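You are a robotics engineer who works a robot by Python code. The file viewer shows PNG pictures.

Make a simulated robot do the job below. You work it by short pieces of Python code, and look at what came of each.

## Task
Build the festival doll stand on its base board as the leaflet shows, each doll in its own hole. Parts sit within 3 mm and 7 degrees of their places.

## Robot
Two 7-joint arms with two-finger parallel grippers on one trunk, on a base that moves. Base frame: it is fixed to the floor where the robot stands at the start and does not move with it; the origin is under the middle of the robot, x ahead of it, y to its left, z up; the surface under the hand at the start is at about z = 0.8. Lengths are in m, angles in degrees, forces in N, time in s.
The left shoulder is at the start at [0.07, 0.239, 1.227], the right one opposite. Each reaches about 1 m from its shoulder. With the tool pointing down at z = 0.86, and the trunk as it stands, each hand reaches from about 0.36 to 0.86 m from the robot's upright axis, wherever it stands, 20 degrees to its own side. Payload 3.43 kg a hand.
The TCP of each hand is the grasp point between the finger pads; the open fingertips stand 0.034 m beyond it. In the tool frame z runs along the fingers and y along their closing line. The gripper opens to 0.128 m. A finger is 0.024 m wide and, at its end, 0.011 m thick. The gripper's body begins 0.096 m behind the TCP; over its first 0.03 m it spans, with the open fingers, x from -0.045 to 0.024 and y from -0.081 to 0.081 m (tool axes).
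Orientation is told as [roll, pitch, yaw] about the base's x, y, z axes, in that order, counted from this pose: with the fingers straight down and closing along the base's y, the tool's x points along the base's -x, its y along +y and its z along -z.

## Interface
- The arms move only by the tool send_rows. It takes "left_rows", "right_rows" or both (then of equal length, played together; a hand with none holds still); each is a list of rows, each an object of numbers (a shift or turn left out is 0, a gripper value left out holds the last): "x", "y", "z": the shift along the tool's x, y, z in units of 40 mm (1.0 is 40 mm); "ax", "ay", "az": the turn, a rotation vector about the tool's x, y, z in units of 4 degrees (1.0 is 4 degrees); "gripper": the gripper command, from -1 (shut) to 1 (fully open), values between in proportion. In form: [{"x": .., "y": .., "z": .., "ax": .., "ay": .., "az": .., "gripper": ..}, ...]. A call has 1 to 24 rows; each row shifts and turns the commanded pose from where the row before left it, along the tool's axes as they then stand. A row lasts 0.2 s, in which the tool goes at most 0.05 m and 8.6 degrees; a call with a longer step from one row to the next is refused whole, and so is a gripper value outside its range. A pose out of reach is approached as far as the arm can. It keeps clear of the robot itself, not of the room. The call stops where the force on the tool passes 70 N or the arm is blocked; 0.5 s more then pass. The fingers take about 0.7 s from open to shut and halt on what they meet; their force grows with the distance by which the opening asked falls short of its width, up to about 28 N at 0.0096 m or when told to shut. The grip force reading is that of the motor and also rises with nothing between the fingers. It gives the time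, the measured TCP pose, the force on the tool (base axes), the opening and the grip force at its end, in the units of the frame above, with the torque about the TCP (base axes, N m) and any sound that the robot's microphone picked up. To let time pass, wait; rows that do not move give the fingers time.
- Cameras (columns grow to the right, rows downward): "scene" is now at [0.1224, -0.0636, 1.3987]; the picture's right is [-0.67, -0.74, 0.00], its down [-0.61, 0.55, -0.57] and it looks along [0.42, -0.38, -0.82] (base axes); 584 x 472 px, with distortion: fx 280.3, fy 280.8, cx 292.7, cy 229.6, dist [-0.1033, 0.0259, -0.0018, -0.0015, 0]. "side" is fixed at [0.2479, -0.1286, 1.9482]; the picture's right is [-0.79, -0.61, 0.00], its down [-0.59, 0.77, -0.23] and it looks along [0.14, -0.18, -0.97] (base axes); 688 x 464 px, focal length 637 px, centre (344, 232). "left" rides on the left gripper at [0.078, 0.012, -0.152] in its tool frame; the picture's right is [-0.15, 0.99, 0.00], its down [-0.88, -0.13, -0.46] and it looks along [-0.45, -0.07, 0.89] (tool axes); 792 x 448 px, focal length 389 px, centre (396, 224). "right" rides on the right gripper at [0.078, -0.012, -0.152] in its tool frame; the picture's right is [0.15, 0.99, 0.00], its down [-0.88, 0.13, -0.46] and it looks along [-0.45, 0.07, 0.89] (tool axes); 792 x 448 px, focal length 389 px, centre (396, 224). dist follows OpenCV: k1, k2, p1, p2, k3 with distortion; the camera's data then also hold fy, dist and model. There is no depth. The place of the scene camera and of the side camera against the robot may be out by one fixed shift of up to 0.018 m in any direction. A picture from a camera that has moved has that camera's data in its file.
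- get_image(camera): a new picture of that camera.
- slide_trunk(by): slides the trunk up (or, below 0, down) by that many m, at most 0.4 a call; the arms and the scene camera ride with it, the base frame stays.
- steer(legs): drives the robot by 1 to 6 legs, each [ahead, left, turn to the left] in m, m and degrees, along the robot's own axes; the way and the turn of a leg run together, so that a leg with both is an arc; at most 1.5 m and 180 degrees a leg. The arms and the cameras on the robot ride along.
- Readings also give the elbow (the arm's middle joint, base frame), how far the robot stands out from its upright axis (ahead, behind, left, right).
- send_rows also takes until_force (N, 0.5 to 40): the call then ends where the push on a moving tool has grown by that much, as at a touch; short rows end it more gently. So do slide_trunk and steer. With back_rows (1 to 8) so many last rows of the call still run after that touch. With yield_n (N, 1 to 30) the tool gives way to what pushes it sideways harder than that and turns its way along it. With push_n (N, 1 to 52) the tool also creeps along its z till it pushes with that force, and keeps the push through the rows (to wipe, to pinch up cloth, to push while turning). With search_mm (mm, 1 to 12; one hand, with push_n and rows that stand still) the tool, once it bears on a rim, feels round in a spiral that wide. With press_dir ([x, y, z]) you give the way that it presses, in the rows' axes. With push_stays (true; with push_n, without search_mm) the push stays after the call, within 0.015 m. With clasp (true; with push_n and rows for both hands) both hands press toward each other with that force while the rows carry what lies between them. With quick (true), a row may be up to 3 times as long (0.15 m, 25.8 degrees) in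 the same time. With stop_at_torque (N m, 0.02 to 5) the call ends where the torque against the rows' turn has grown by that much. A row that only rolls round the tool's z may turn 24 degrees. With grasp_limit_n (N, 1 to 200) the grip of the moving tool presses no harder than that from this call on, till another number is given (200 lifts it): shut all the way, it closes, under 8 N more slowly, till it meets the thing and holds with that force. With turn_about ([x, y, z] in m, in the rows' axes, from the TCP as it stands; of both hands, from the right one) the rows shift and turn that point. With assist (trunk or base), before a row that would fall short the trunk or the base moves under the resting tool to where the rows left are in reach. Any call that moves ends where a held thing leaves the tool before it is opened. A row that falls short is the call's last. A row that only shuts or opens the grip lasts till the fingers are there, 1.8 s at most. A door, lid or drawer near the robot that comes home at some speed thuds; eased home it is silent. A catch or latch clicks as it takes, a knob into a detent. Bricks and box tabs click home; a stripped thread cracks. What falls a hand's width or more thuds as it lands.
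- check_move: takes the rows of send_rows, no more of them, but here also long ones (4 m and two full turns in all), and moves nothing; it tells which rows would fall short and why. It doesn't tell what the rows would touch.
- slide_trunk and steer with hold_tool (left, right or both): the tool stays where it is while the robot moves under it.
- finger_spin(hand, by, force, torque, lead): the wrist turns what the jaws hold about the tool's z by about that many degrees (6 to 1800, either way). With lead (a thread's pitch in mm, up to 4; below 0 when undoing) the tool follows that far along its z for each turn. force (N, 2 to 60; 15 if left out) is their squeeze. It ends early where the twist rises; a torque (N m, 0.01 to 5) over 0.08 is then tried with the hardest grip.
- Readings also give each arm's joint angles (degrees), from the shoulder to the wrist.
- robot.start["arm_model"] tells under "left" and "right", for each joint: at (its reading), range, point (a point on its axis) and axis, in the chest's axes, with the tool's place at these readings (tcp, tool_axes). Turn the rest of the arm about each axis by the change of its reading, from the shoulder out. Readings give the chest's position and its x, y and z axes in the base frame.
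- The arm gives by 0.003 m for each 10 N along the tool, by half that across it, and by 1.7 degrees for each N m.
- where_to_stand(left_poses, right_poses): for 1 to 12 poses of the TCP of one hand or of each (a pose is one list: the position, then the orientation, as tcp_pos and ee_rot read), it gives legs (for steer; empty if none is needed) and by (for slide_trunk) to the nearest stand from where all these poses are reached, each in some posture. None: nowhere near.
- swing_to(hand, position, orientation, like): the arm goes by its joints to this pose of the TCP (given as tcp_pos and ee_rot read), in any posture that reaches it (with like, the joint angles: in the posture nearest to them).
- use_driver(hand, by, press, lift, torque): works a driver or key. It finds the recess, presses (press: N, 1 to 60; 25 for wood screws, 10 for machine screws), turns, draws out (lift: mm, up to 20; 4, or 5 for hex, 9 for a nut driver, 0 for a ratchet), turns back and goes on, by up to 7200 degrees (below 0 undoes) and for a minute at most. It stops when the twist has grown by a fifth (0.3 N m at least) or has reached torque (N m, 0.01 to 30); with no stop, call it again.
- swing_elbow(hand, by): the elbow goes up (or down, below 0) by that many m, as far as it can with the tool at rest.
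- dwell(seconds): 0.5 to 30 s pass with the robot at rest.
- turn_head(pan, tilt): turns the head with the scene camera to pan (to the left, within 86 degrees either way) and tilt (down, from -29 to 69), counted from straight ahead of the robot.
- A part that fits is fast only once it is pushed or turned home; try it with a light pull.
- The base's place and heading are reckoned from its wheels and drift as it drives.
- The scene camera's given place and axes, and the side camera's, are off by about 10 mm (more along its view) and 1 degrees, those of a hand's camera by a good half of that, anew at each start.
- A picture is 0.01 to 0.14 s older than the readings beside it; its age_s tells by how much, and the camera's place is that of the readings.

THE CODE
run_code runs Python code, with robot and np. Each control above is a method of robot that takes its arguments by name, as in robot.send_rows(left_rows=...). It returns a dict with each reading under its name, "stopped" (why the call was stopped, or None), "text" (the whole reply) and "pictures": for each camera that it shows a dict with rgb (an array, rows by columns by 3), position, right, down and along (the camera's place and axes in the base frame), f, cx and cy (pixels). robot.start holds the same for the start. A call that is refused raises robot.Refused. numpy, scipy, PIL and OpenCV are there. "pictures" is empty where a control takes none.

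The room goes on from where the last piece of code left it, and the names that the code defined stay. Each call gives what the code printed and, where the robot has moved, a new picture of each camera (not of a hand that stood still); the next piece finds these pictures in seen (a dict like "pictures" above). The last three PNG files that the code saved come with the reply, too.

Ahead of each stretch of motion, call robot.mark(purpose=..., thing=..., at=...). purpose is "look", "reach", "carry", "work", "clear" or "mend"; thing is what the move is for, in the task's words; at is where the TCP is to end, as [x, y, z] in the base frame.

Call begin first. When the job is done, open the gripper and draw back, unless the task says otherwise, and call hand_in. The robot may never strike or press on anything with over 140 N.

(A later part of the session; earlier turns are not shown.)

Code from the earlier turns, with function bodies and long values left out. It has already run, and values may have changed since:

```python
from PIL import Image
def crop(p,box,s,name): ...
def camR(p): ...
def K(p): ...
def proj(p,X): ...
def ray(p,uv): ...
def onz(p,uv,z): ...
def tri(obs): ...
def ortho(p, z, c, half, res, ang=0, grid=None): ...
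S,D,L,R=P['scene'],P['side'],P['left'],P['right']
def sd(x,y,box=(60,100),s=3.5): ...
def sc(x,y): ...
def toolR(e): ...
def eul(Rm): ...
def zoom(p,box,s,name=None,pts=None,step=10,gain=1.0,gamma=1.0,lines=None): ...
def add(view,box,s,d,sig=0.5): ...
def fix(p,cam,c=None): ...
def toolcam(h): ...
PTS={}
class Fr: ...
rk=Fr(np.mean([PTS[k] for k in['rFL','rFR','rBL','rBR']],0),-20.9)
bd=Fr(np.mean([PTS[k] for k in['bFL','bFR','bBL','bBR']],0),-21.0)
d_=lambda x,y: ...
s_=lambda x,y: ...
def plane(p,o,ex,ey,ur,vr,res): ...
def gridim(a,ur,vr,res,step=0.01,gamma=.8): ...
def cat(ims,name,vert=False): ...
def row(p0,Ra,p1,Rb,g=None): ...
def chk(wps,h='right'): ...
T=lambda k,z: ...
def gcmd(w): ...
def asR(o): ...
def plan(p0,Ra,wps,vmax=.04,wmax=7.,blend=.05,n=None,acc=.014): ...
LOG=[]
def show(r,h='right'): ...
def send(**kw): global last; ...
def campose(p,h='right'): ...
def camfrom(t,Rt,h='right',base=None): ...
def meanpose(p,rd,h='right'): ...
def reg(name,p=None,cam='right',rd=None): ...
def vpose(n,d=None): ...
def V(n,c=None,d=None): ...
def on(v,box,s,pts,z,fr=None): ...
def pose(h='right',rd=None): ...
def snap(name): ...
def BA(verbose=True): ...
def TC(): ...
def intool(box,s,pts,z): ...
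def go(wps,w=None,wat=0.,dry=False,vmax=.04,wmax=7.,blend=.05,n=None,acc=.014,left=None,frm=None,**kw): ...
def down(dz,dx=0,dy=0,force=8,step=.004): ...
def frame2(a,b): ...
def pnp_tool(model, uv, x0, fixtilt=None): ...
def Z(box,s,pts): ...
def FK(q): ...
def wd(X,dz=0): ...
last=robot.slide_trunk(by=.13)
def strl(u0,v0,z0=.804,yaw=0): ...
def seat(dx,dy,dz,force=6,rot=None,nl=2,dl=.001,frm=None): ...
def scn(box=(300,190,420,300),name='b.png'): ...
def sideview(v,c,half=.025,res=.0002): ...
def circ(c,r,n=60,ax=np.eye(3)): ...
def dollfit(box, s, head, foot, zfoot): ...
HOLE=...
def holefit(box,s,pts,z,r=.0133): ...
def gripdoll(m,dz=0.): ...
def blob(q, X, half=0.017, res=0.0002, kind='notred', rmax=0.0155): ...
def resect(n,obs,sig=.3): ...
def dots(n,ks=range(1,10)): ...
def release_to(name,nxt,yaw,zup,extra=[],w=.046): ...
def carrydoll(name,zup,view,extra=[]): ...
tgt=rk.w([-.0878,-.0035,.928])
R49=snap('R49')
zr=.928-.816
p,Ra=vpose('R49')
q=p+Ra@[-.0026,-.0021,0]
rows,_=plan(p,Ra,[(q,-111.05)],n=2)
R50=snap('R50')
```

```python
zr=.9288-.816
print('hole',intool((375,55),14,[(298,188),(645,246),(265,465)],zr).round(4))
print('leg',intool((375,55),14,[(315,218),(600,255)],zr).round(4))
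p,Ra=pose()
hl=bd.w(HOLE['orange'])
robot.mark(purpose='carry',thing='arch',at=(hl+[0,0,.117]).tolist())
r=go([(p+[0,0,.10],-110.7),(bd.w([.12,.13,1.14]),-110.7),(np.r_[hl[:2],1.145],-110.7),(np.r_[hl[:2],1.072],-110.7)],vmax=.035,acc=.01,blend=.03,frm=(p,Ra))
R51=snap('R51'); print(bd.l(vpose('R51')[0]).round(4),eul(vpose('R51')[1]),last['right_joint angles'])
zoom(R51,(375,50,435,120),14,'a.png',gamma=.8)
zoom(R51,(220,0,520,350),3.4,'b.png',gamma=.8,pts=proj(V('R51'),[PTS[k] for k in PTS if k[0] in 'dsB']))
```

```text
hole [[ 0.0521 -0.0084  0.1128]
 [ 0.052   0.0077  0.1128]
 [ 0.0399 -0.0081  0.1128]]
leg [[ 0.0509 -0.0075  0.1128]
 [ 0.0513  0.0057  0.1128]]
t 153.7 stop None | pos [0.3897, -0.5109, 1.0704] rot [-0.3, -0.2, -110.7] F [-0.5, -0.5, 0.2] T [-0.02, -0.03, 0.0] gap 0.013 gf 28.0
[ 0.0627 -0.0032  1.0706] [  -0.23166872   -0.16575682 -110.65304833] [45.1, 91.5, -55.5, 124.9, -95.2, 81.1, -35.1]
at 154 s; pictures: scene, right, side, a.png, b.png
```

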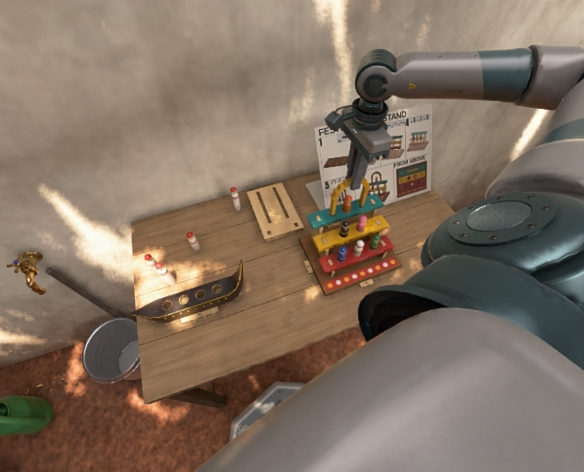

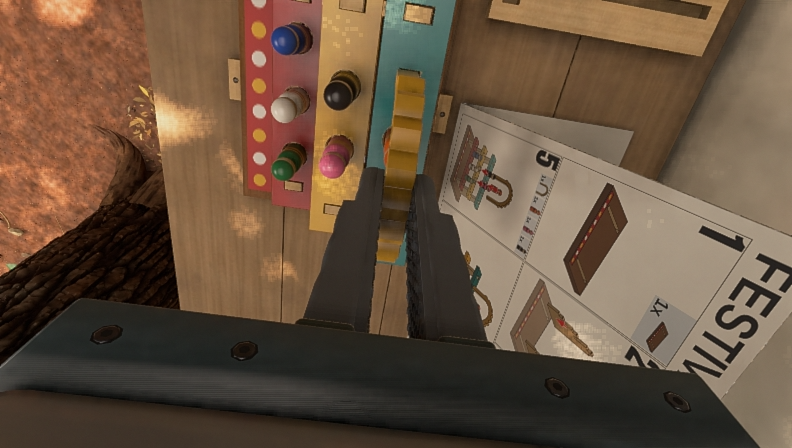

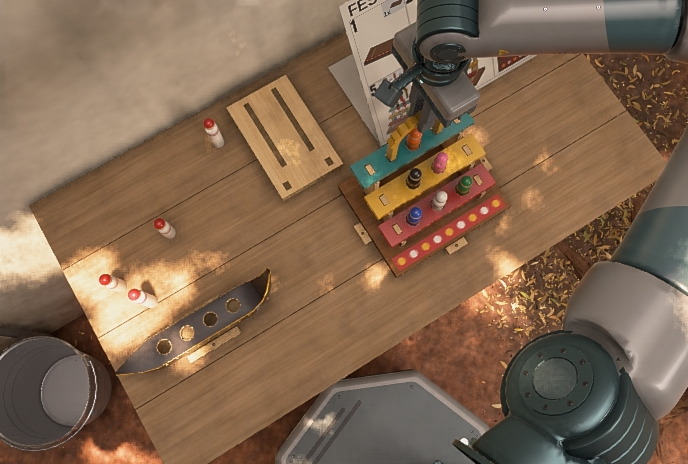

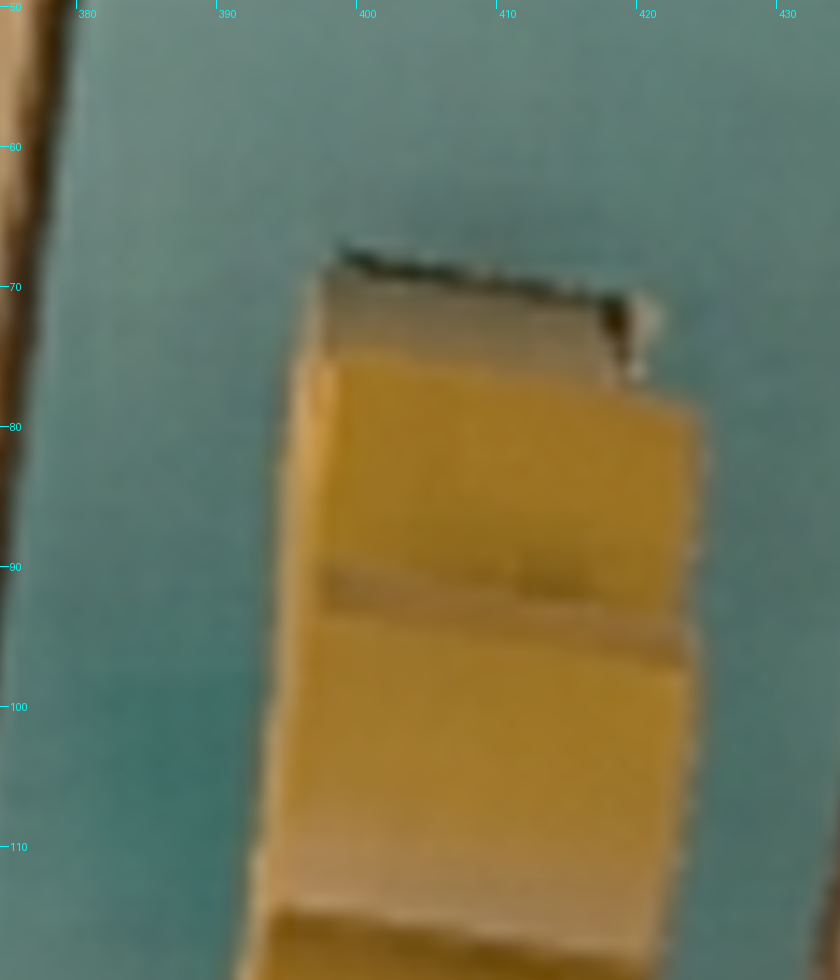

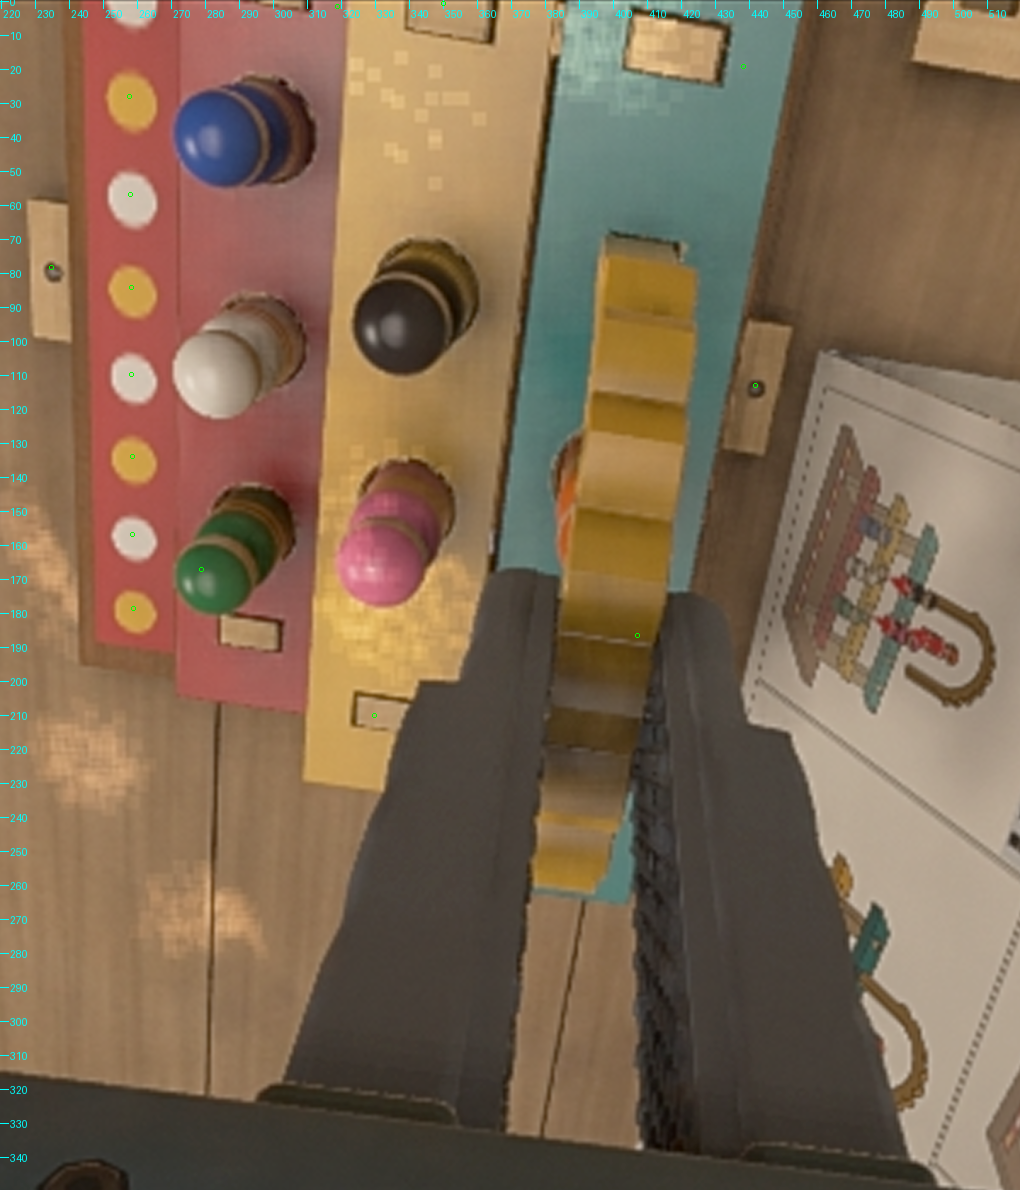

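```python
resect('R51',[(PTS[k],np.array(sd(x,y,(220,0),3.4))) for k,(x,y) in dict(d3=(132,101),d4=(133,199),d5=(133,291),d6=(134,378),d7=(134,460),d8=(135,538),d9=(135,612),scF=(52,272),scB=(756,388)).items()],.4)
t,Rt=vpose('R51'); print(bd.l(t),eul(Rt)); zt=t[2]-.9385
print('hole',intool((375,50),14,[(340,243),(640,293),(658,297)],zt).round(4))
print('leg',intool((375,50),14,[(318,272),(600,308)],.125).round(4))
print('teal front edge',intool((220,0),3.4,[(562,40),(531,300),(498,560)],zt).round(4))
print('teal back edge',intool((220,0),3.4,[(797,10),(744,290),(688,585)],zt).round(4))
print('teal slot',intool((220,0),3.4,[(630,8),(731,24),(721,87),(621,70)],zt).round(4))
for v in (.045,-.045): print(Rt.T@(bd.w([.0632-v*.005,-.0027+v,.9385])-t))
print('arch front face',intool((220,0),3.4,[(591,392),(686,403)],.030).round(4),intool((220,0),3.4,[(560,633),(657,642)],.0185).round(4),intool((220,0),3.4,[(535,823),(620,831)],.030).round(4))
```

```text
R51 rms 0.14 d [-0.2  0.8  0.2] [ 0.04 -0.01 -0.06]
[ 0.06223119 -0.00249918  1.07077888] [  -0.23841419   -0.12376349 -110.71713561]
hole [[ 0.0511 -0.0064  0.1323]
 [ 0.051   0.0086  0.1323]
 [ 0.051   0.0095  0.1323]]
leg [[ 0.0503 -0.0073  0.125 ]
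 [ 0.0508  0.0063  0.125 ]]
teal front edge [[ 0.0827 -0.0204  0.1323]
 [ 0.035  -0.0203  0.1323]
 [-0.0219 -0.0205  0.1323]]
teal back edge [[ 0.0943  0.0227  0.1323]
 [ 0.0436  0.0229  0.1323]
 [-0.0212  0.0231  0.1323]]
teal slot [[ 0.0899 -0.0085  0.1323]
 [ 0.0902  0.0109  0.1323]
 [ 0.0795  0.011   0.1323]
 [ 0.0794 -0.0085  0.1323]]
[0.04508059 0.00151499 0.13217665]
[-0.04492033  0.00152147  0.13237103]
arch front face [[ 0.0401 -0.0069  0.03  ]
 [ 0.0406  0.0063  0.03  ]] [[ 0.0089 -0.0065  0.0185]
 [ 0.0097  0.0072  0.0185]] [[-0.029  -0.0057  0.03  ]
 [-0.0283  0.0081  0.03  ]]
at 154 s; pictures: none, as the robot has not moved
```

```python
print(intool((300,0),3.4,[(304,412),(395,424)],.033).round(4),intool((300,0),3.4,[(284,531),(381,541)],.022).round(4),intool((300,0),3.4,[(267,652),(362,664)],.016).round(4),intool((300,0),3.4,[(239,838),(327,846)],.020).round(4),sep='\n')
def archl(x0,y0,yaw=0):
    a=np.radians(np.linspace(-90,90,181)); rr=.050+.0045*np.abs(np.cos(a*9))
    xs=np.r_[-.05,rr*np.sin(a),.05]; zs=np.r_[.125,.0668-rr*np.cos(a),.125]
    return [proj(TC(),np.c_[xs+x0,y0+s+xs*np.radians(yaw),zs]) for s in(-.0068,.0068)]
cat([zoom(R51,(365,55,435,275),5.4,gamma=.7),zoom(R51,(365,55,435,275),5.4,gamma=.7,lines=archl(.0004,0)),zoom(R49,(360,60,430,280),5.4,gamma=.7,lines=archl(-.0027,-.002))],'a.png')
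```

```text
[[ 0.0364 -0.0085  0.033 ]
 [ 0.0367  0.0044  0.033 ]]
[[ 0.0224 -0.009   0.022 ]
 [ 0.023   0.0045  0.022 ]]
[[ 0.0067 -0.009   0.016 ]
 [ 0.0069  0.0044  0.016 ]]
[[-0.0263 -0.0093  0.02  ]
 [-0.0256  0.0043  0.02  ]]
at 154 s; pictures: a.png
```

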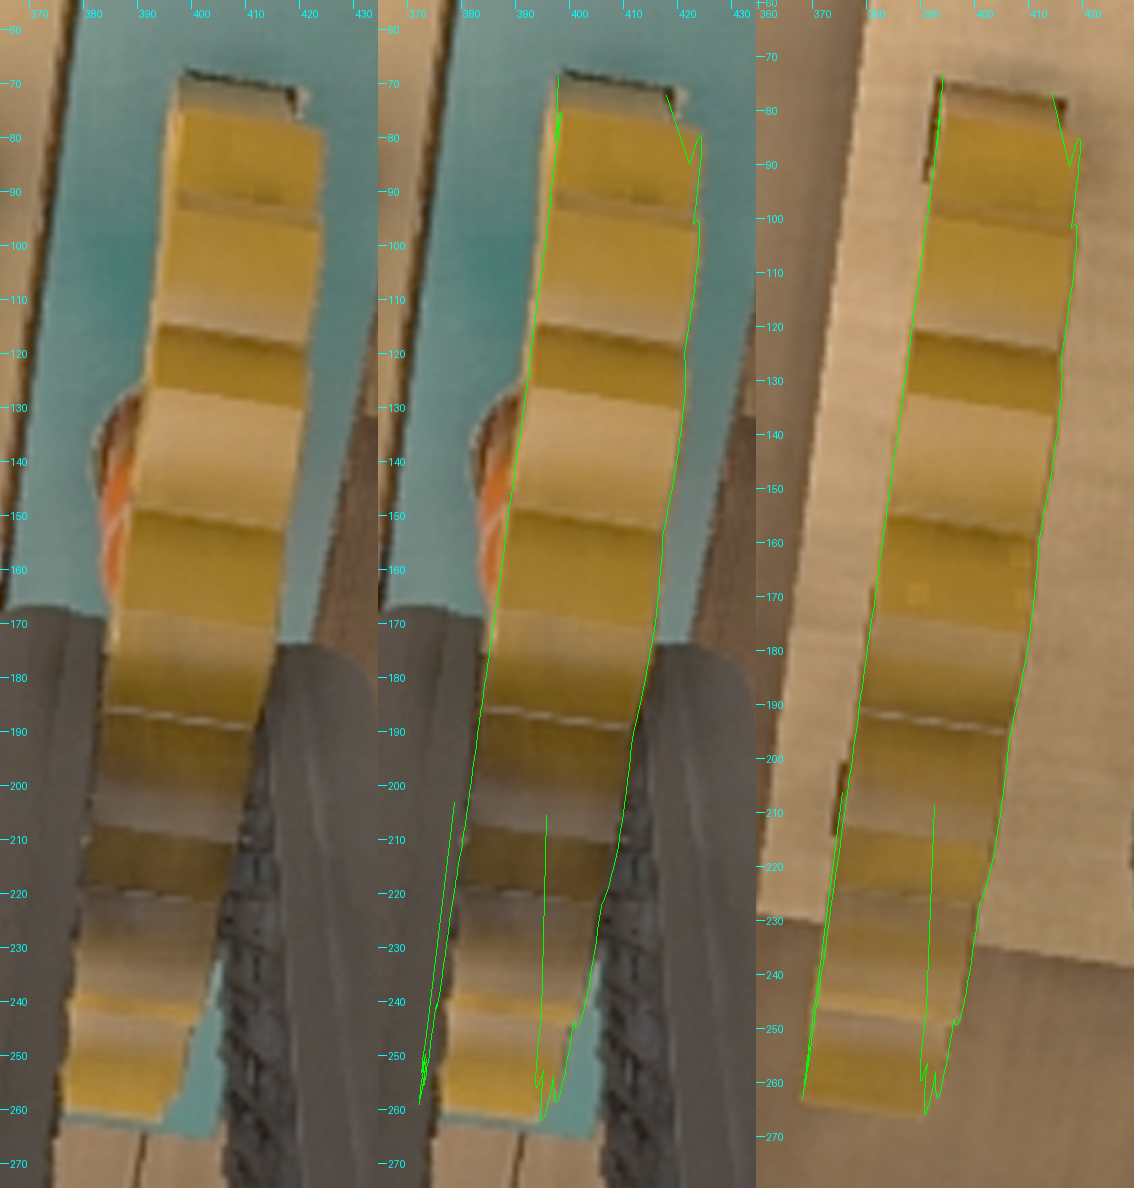

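```python
r=seat(-.0003,.0017,.021,force=5,nl=2,dl=.001)
R52=snap('R52'); print(bd.l(vpose('R52')[0]).round(4),eul(vpose('R52')[1]))
zoom(R52,(375,50,435,120),14,'a.png',gamma=.8)
scn((290,160,410,295))
```

```text
t 155.8 stop stopped in row 7 (right hand): the force on the tool changed by as much as was asked; the commanded pose now lies on the row's line, as far along as the tool got | pos [0.3935, -0.512, 1.0543] rot [-0.4, -0.1, -110.7] F [-0.9, 0.3, 1.4] T [0.03, 0.04, 0.05] gap 0.013 gf 28.2
[ 0.0661 -0.0031  1.0542] [-3.58185539e-01 -6.57484874e-02 -1.10675851e+02]
at 156 s; pictures: scene, right, side, a.png, b.png
```

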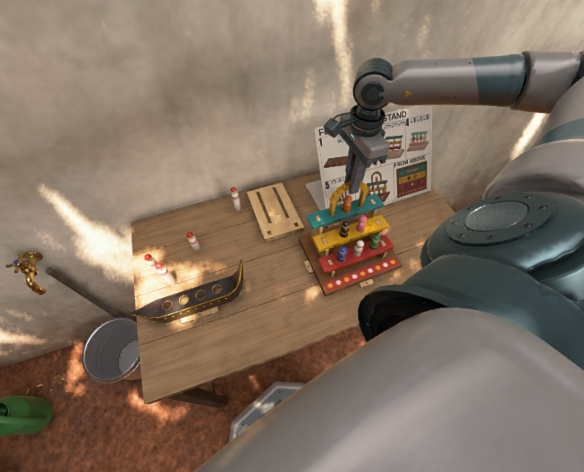

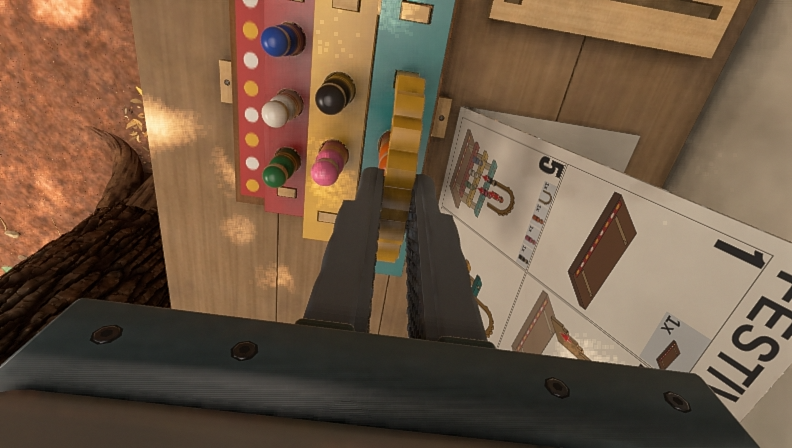

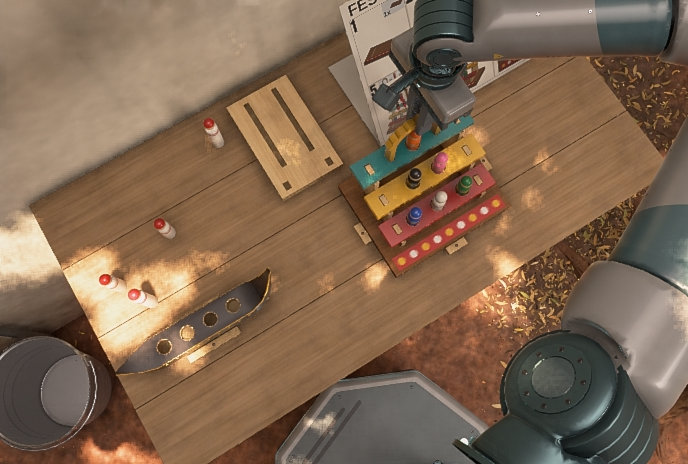

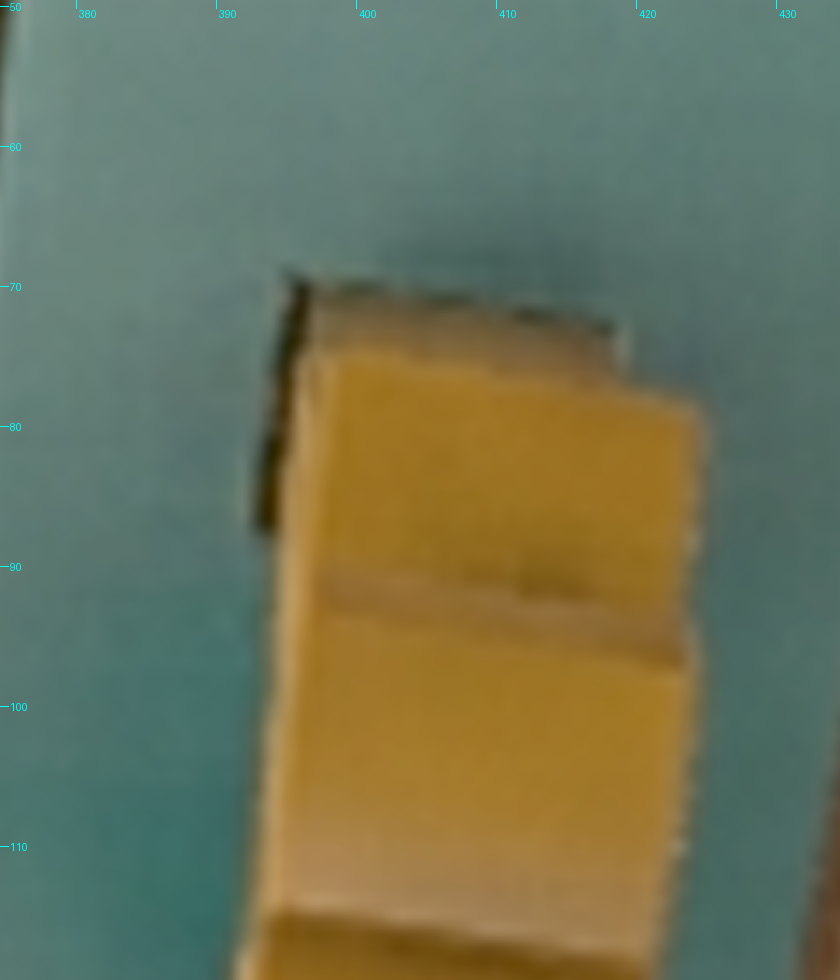

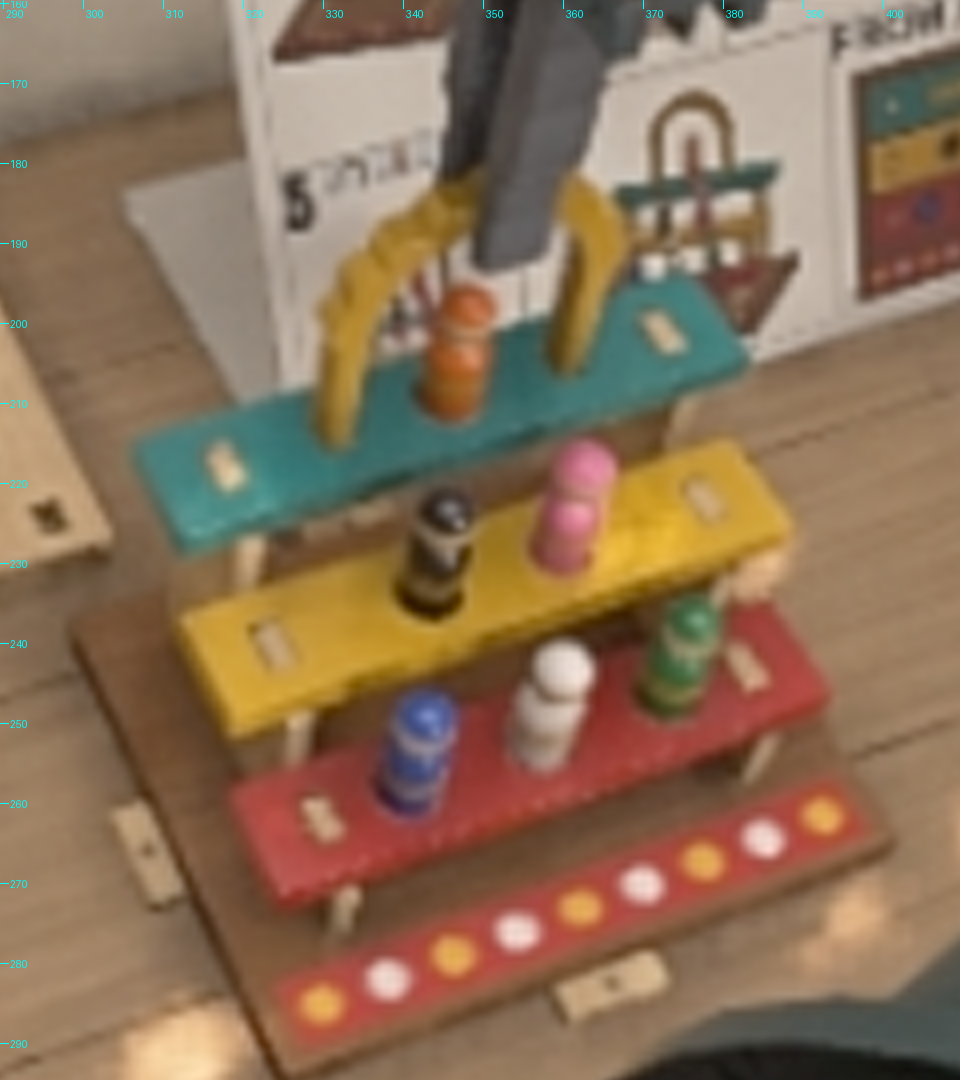

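```python
end=bd.w([.04,.12,1.17])
robot.mark(purpose='clear',thing='arch',at=end.tolist())
send(right_rows=[dict(gripper=gcmd(.04))])
p,Ra=pose()
r=go([(p+[0,0,.075],-110.7),(end,-110.7)],w=.128,wat=.8,vmax=.035,acc=.011,blend=.03,frm=(p,Ra))
R53=snap('R53'); print(bd.l(vpose('R53')[0]).round(4))
zoom(R53,(280,110,520,350),5,'a.png',gamma=.8)
scn((290,160,410,300))
zoom(robot.get_image(camera='side')['pictures']['side'],(330,85,530,290),5.5,'c.png',gamma=.8)
```

```text
t 156.4 stop None | pos [0.3922, -0.511, 1.0548] rot [-0.4, 0.0, -110.7] F [0.0, 0.0, 0.1] T [0.02, -0.02, 0.01] gap 0.0401 gf 0.1
t 158.7 stop None | pos [0.4107, -0.3863, 1.1699] rot [0.3, 0.0, -110.7] F [0.2, -0.7, -0.3] T [0.02, 0.02, 0.0] gap 0.1275 gf 0.2
[0.0384 0.1203 1.1702]
at 159 s; pictures: scene, right, side, a.png, b.png, c.png
```

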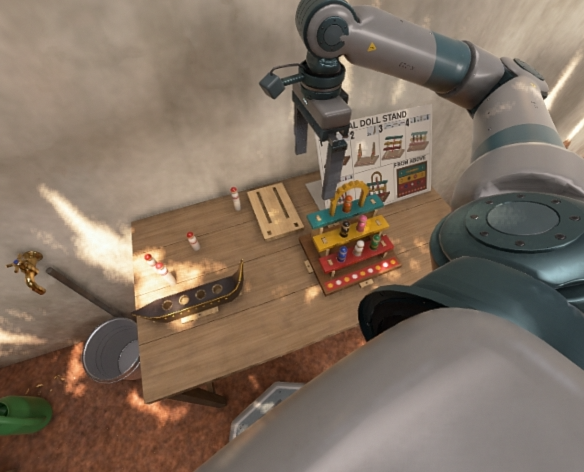

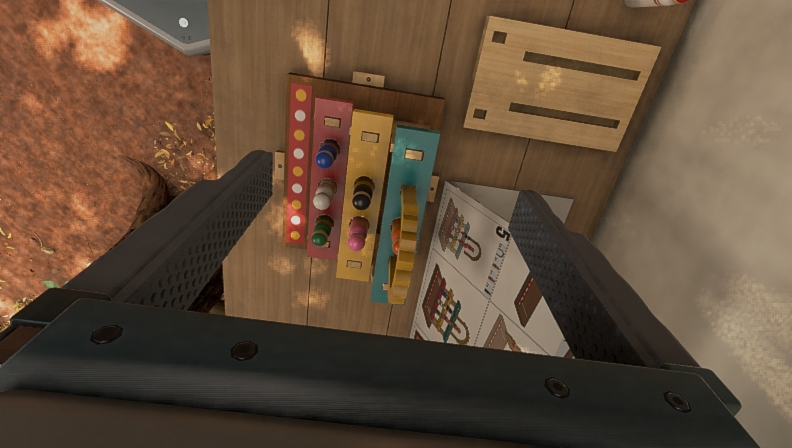

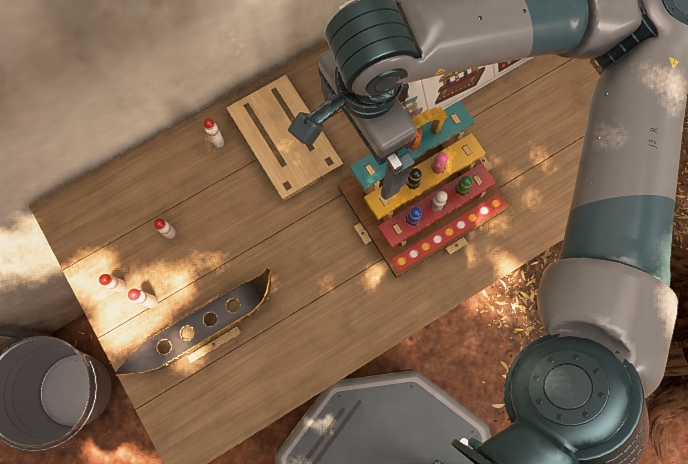

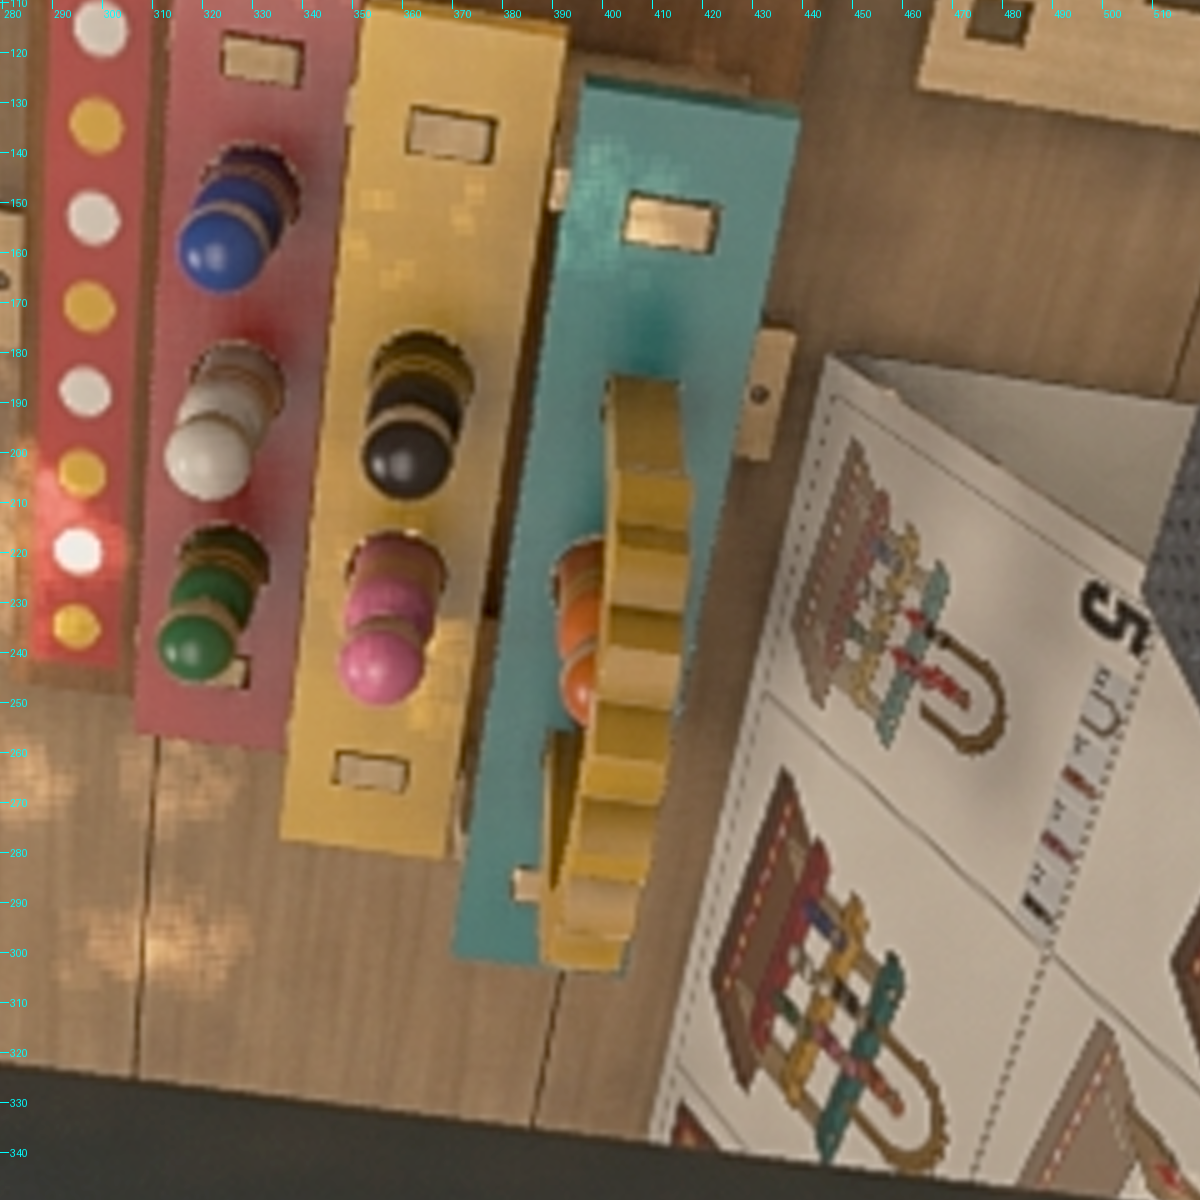

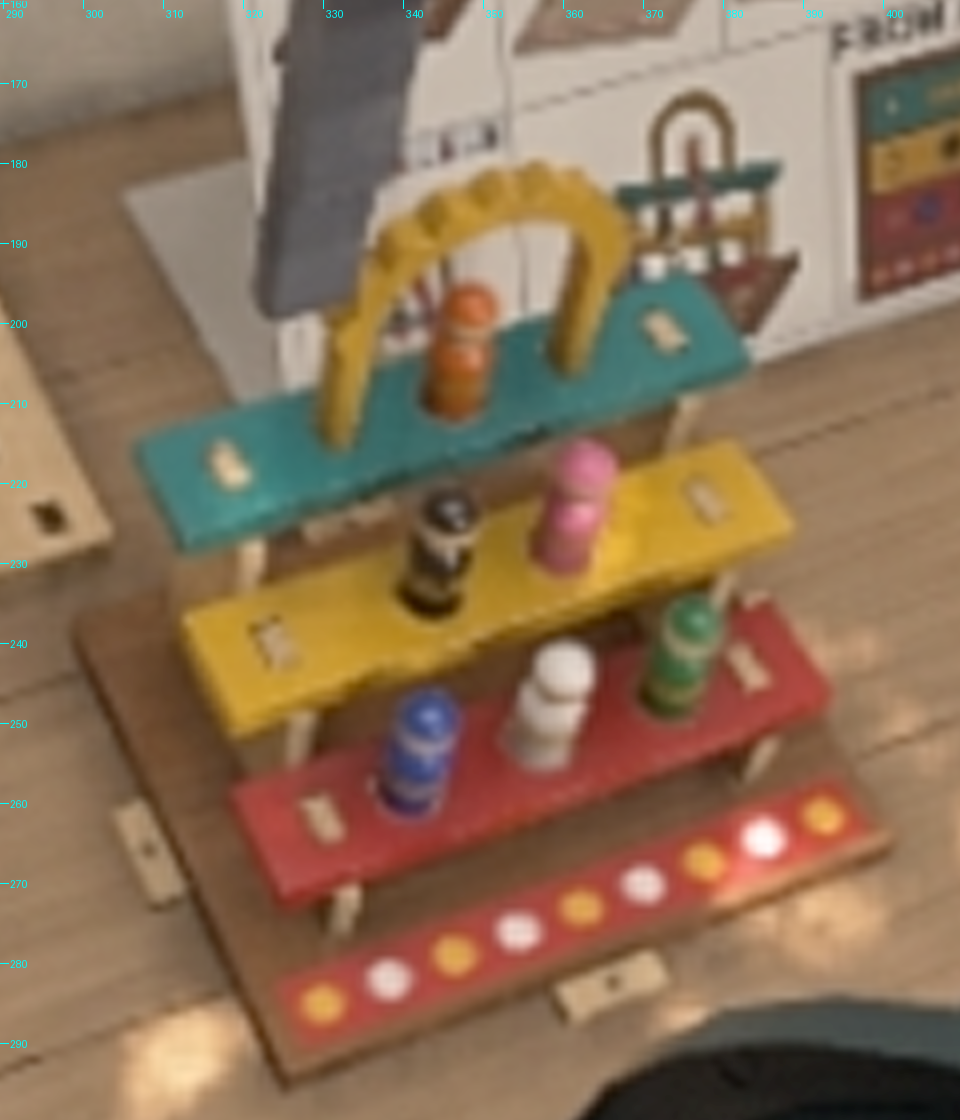

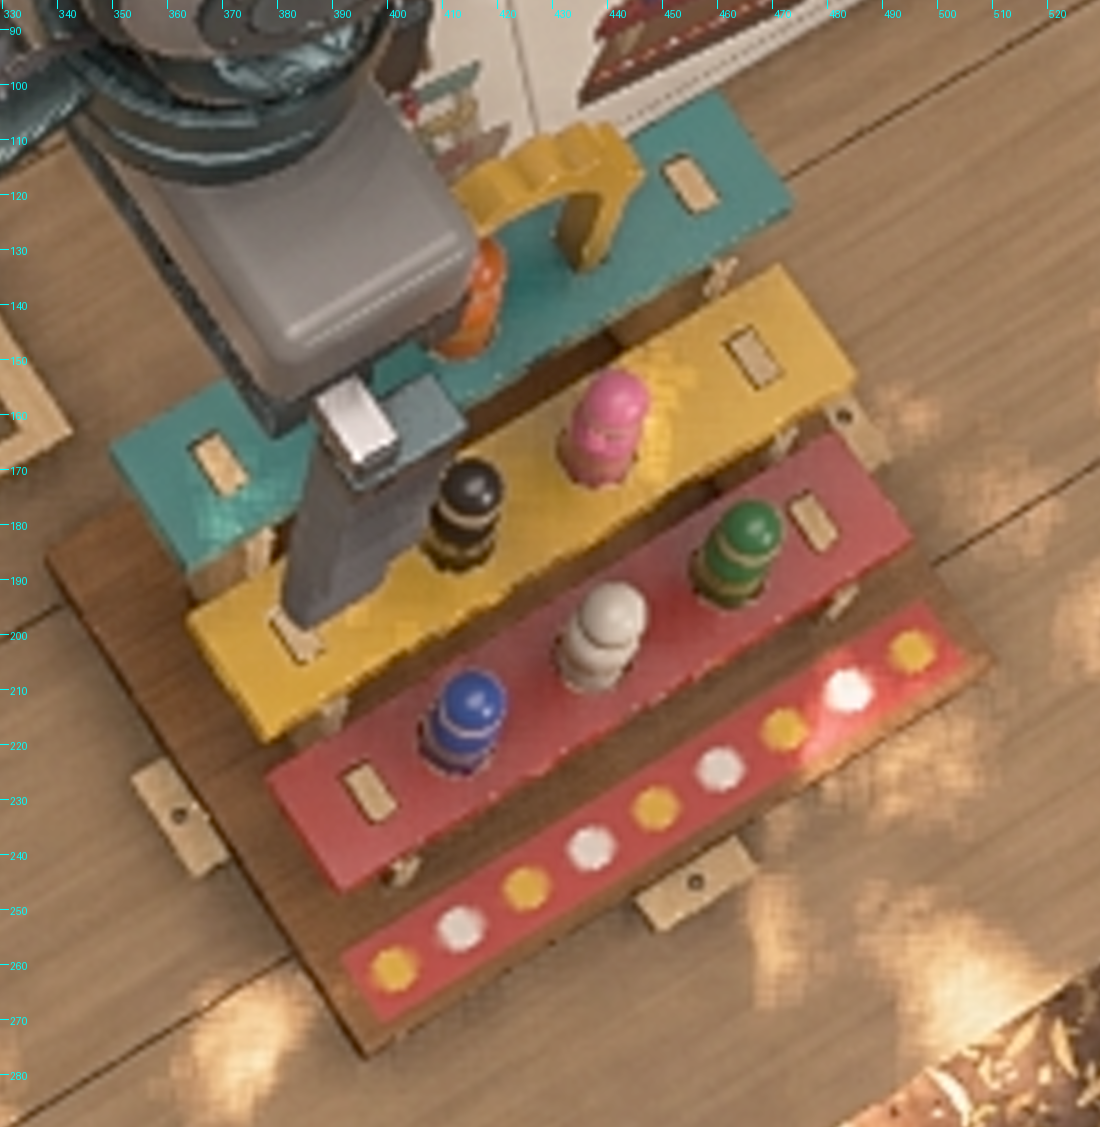

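```python
resect('R53',[(PTS[k],np.array(sd(x,y,(280,110),5))) for k,(x,y) in dict(d2=(99,28),d3=(96,126),d4=(93,218),d5=(88,306),d6=(85,391),d7=(81,473),d8=(78,551),d9=(75,627),scB=(759,395)).items()],.4)
Dn=robot.get_image(camera='side')['pictures']['side']; qd=fix(Dn,'side')
HOLE.update(white=(-.0327,-.0022,.8583),green=(-.0327,-.0542,.8583))
for k,a,b in [('blue',(221,250),(473,703)),('white',(208,456),(613,615)),('green',(197,641),(750,531)),('black',(408,455),(470,489)),('pink',(381,661),(618,399))]:
    X,e=tri([(V('R53'),sd(*a,(280,110),5)),(qd,sd(*b,(330,85),5.5))]); print(k,((bd.l(X)-HOLE[k])*1000).round(1))
for k,a,z in [('red L',(263,60),.8583),('yel L',(451,135),.8985),('yel R',(371,772),.8985),('teal L',(670,223),.9385)]:
    print(k,on('R53',(280,110),5,[a],z,bd).round(4))
Image.fromarray(((D['rgb'].astype(float)+Dn['rgb'])/2).astype(np.uint8)).resize((1376,928),Image.LANCZOS).save('a.png')
print(max(np.linalg.norm(r['right_wrist_force']) for r in LOG),[l for r in LOG for l in r['text'].split('\n') if 'sound' in l or 'thud' in l])
```

```text
R53 rms 0.1 d [ 0.3  0.3 -0.3] [ 0.03 -0.03 -0.01]
blue [-0.4 -0.9 42.5]
white [ 0.3 -0.5 42.9]
green [ 0.8  0.1 42.2]
black [ 1.7 -0.  42.7]
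pink [ 1.7 -1.  41.7]
red L [[-0.0326  0.0824  0.8583]]
yel L [[0.015  0.0825 0.8985]]
yel R [[ 0.0152 -0.0875  0.8985]]
teal L [[0.0627 0.0825 0.9385]]
2.2293496809607953 []
at 159 s; pictures: a.png
```

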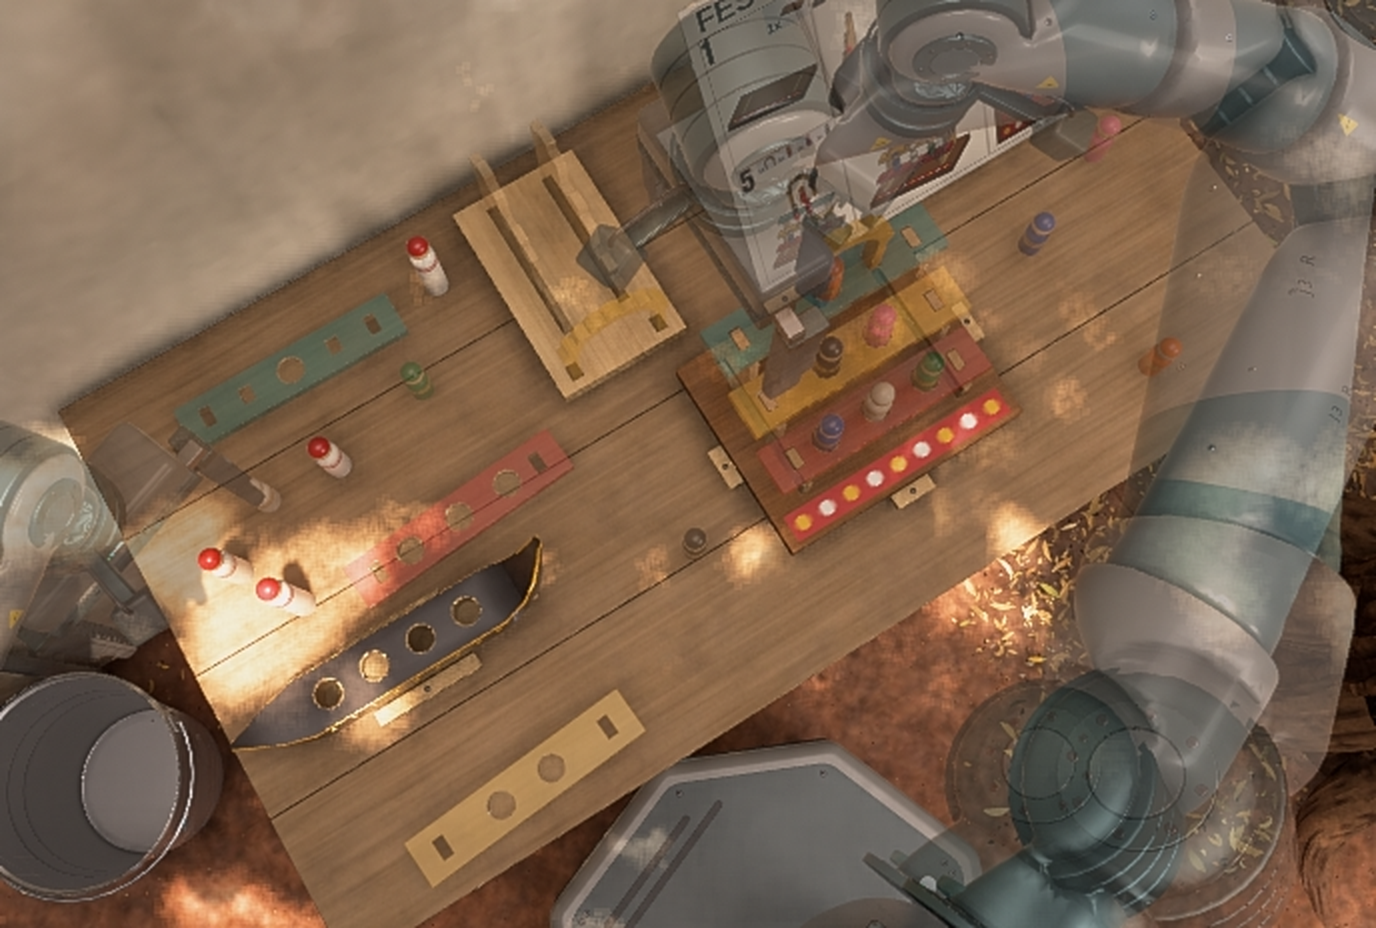

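Request:
hand_in()

```text
Handed in.
```

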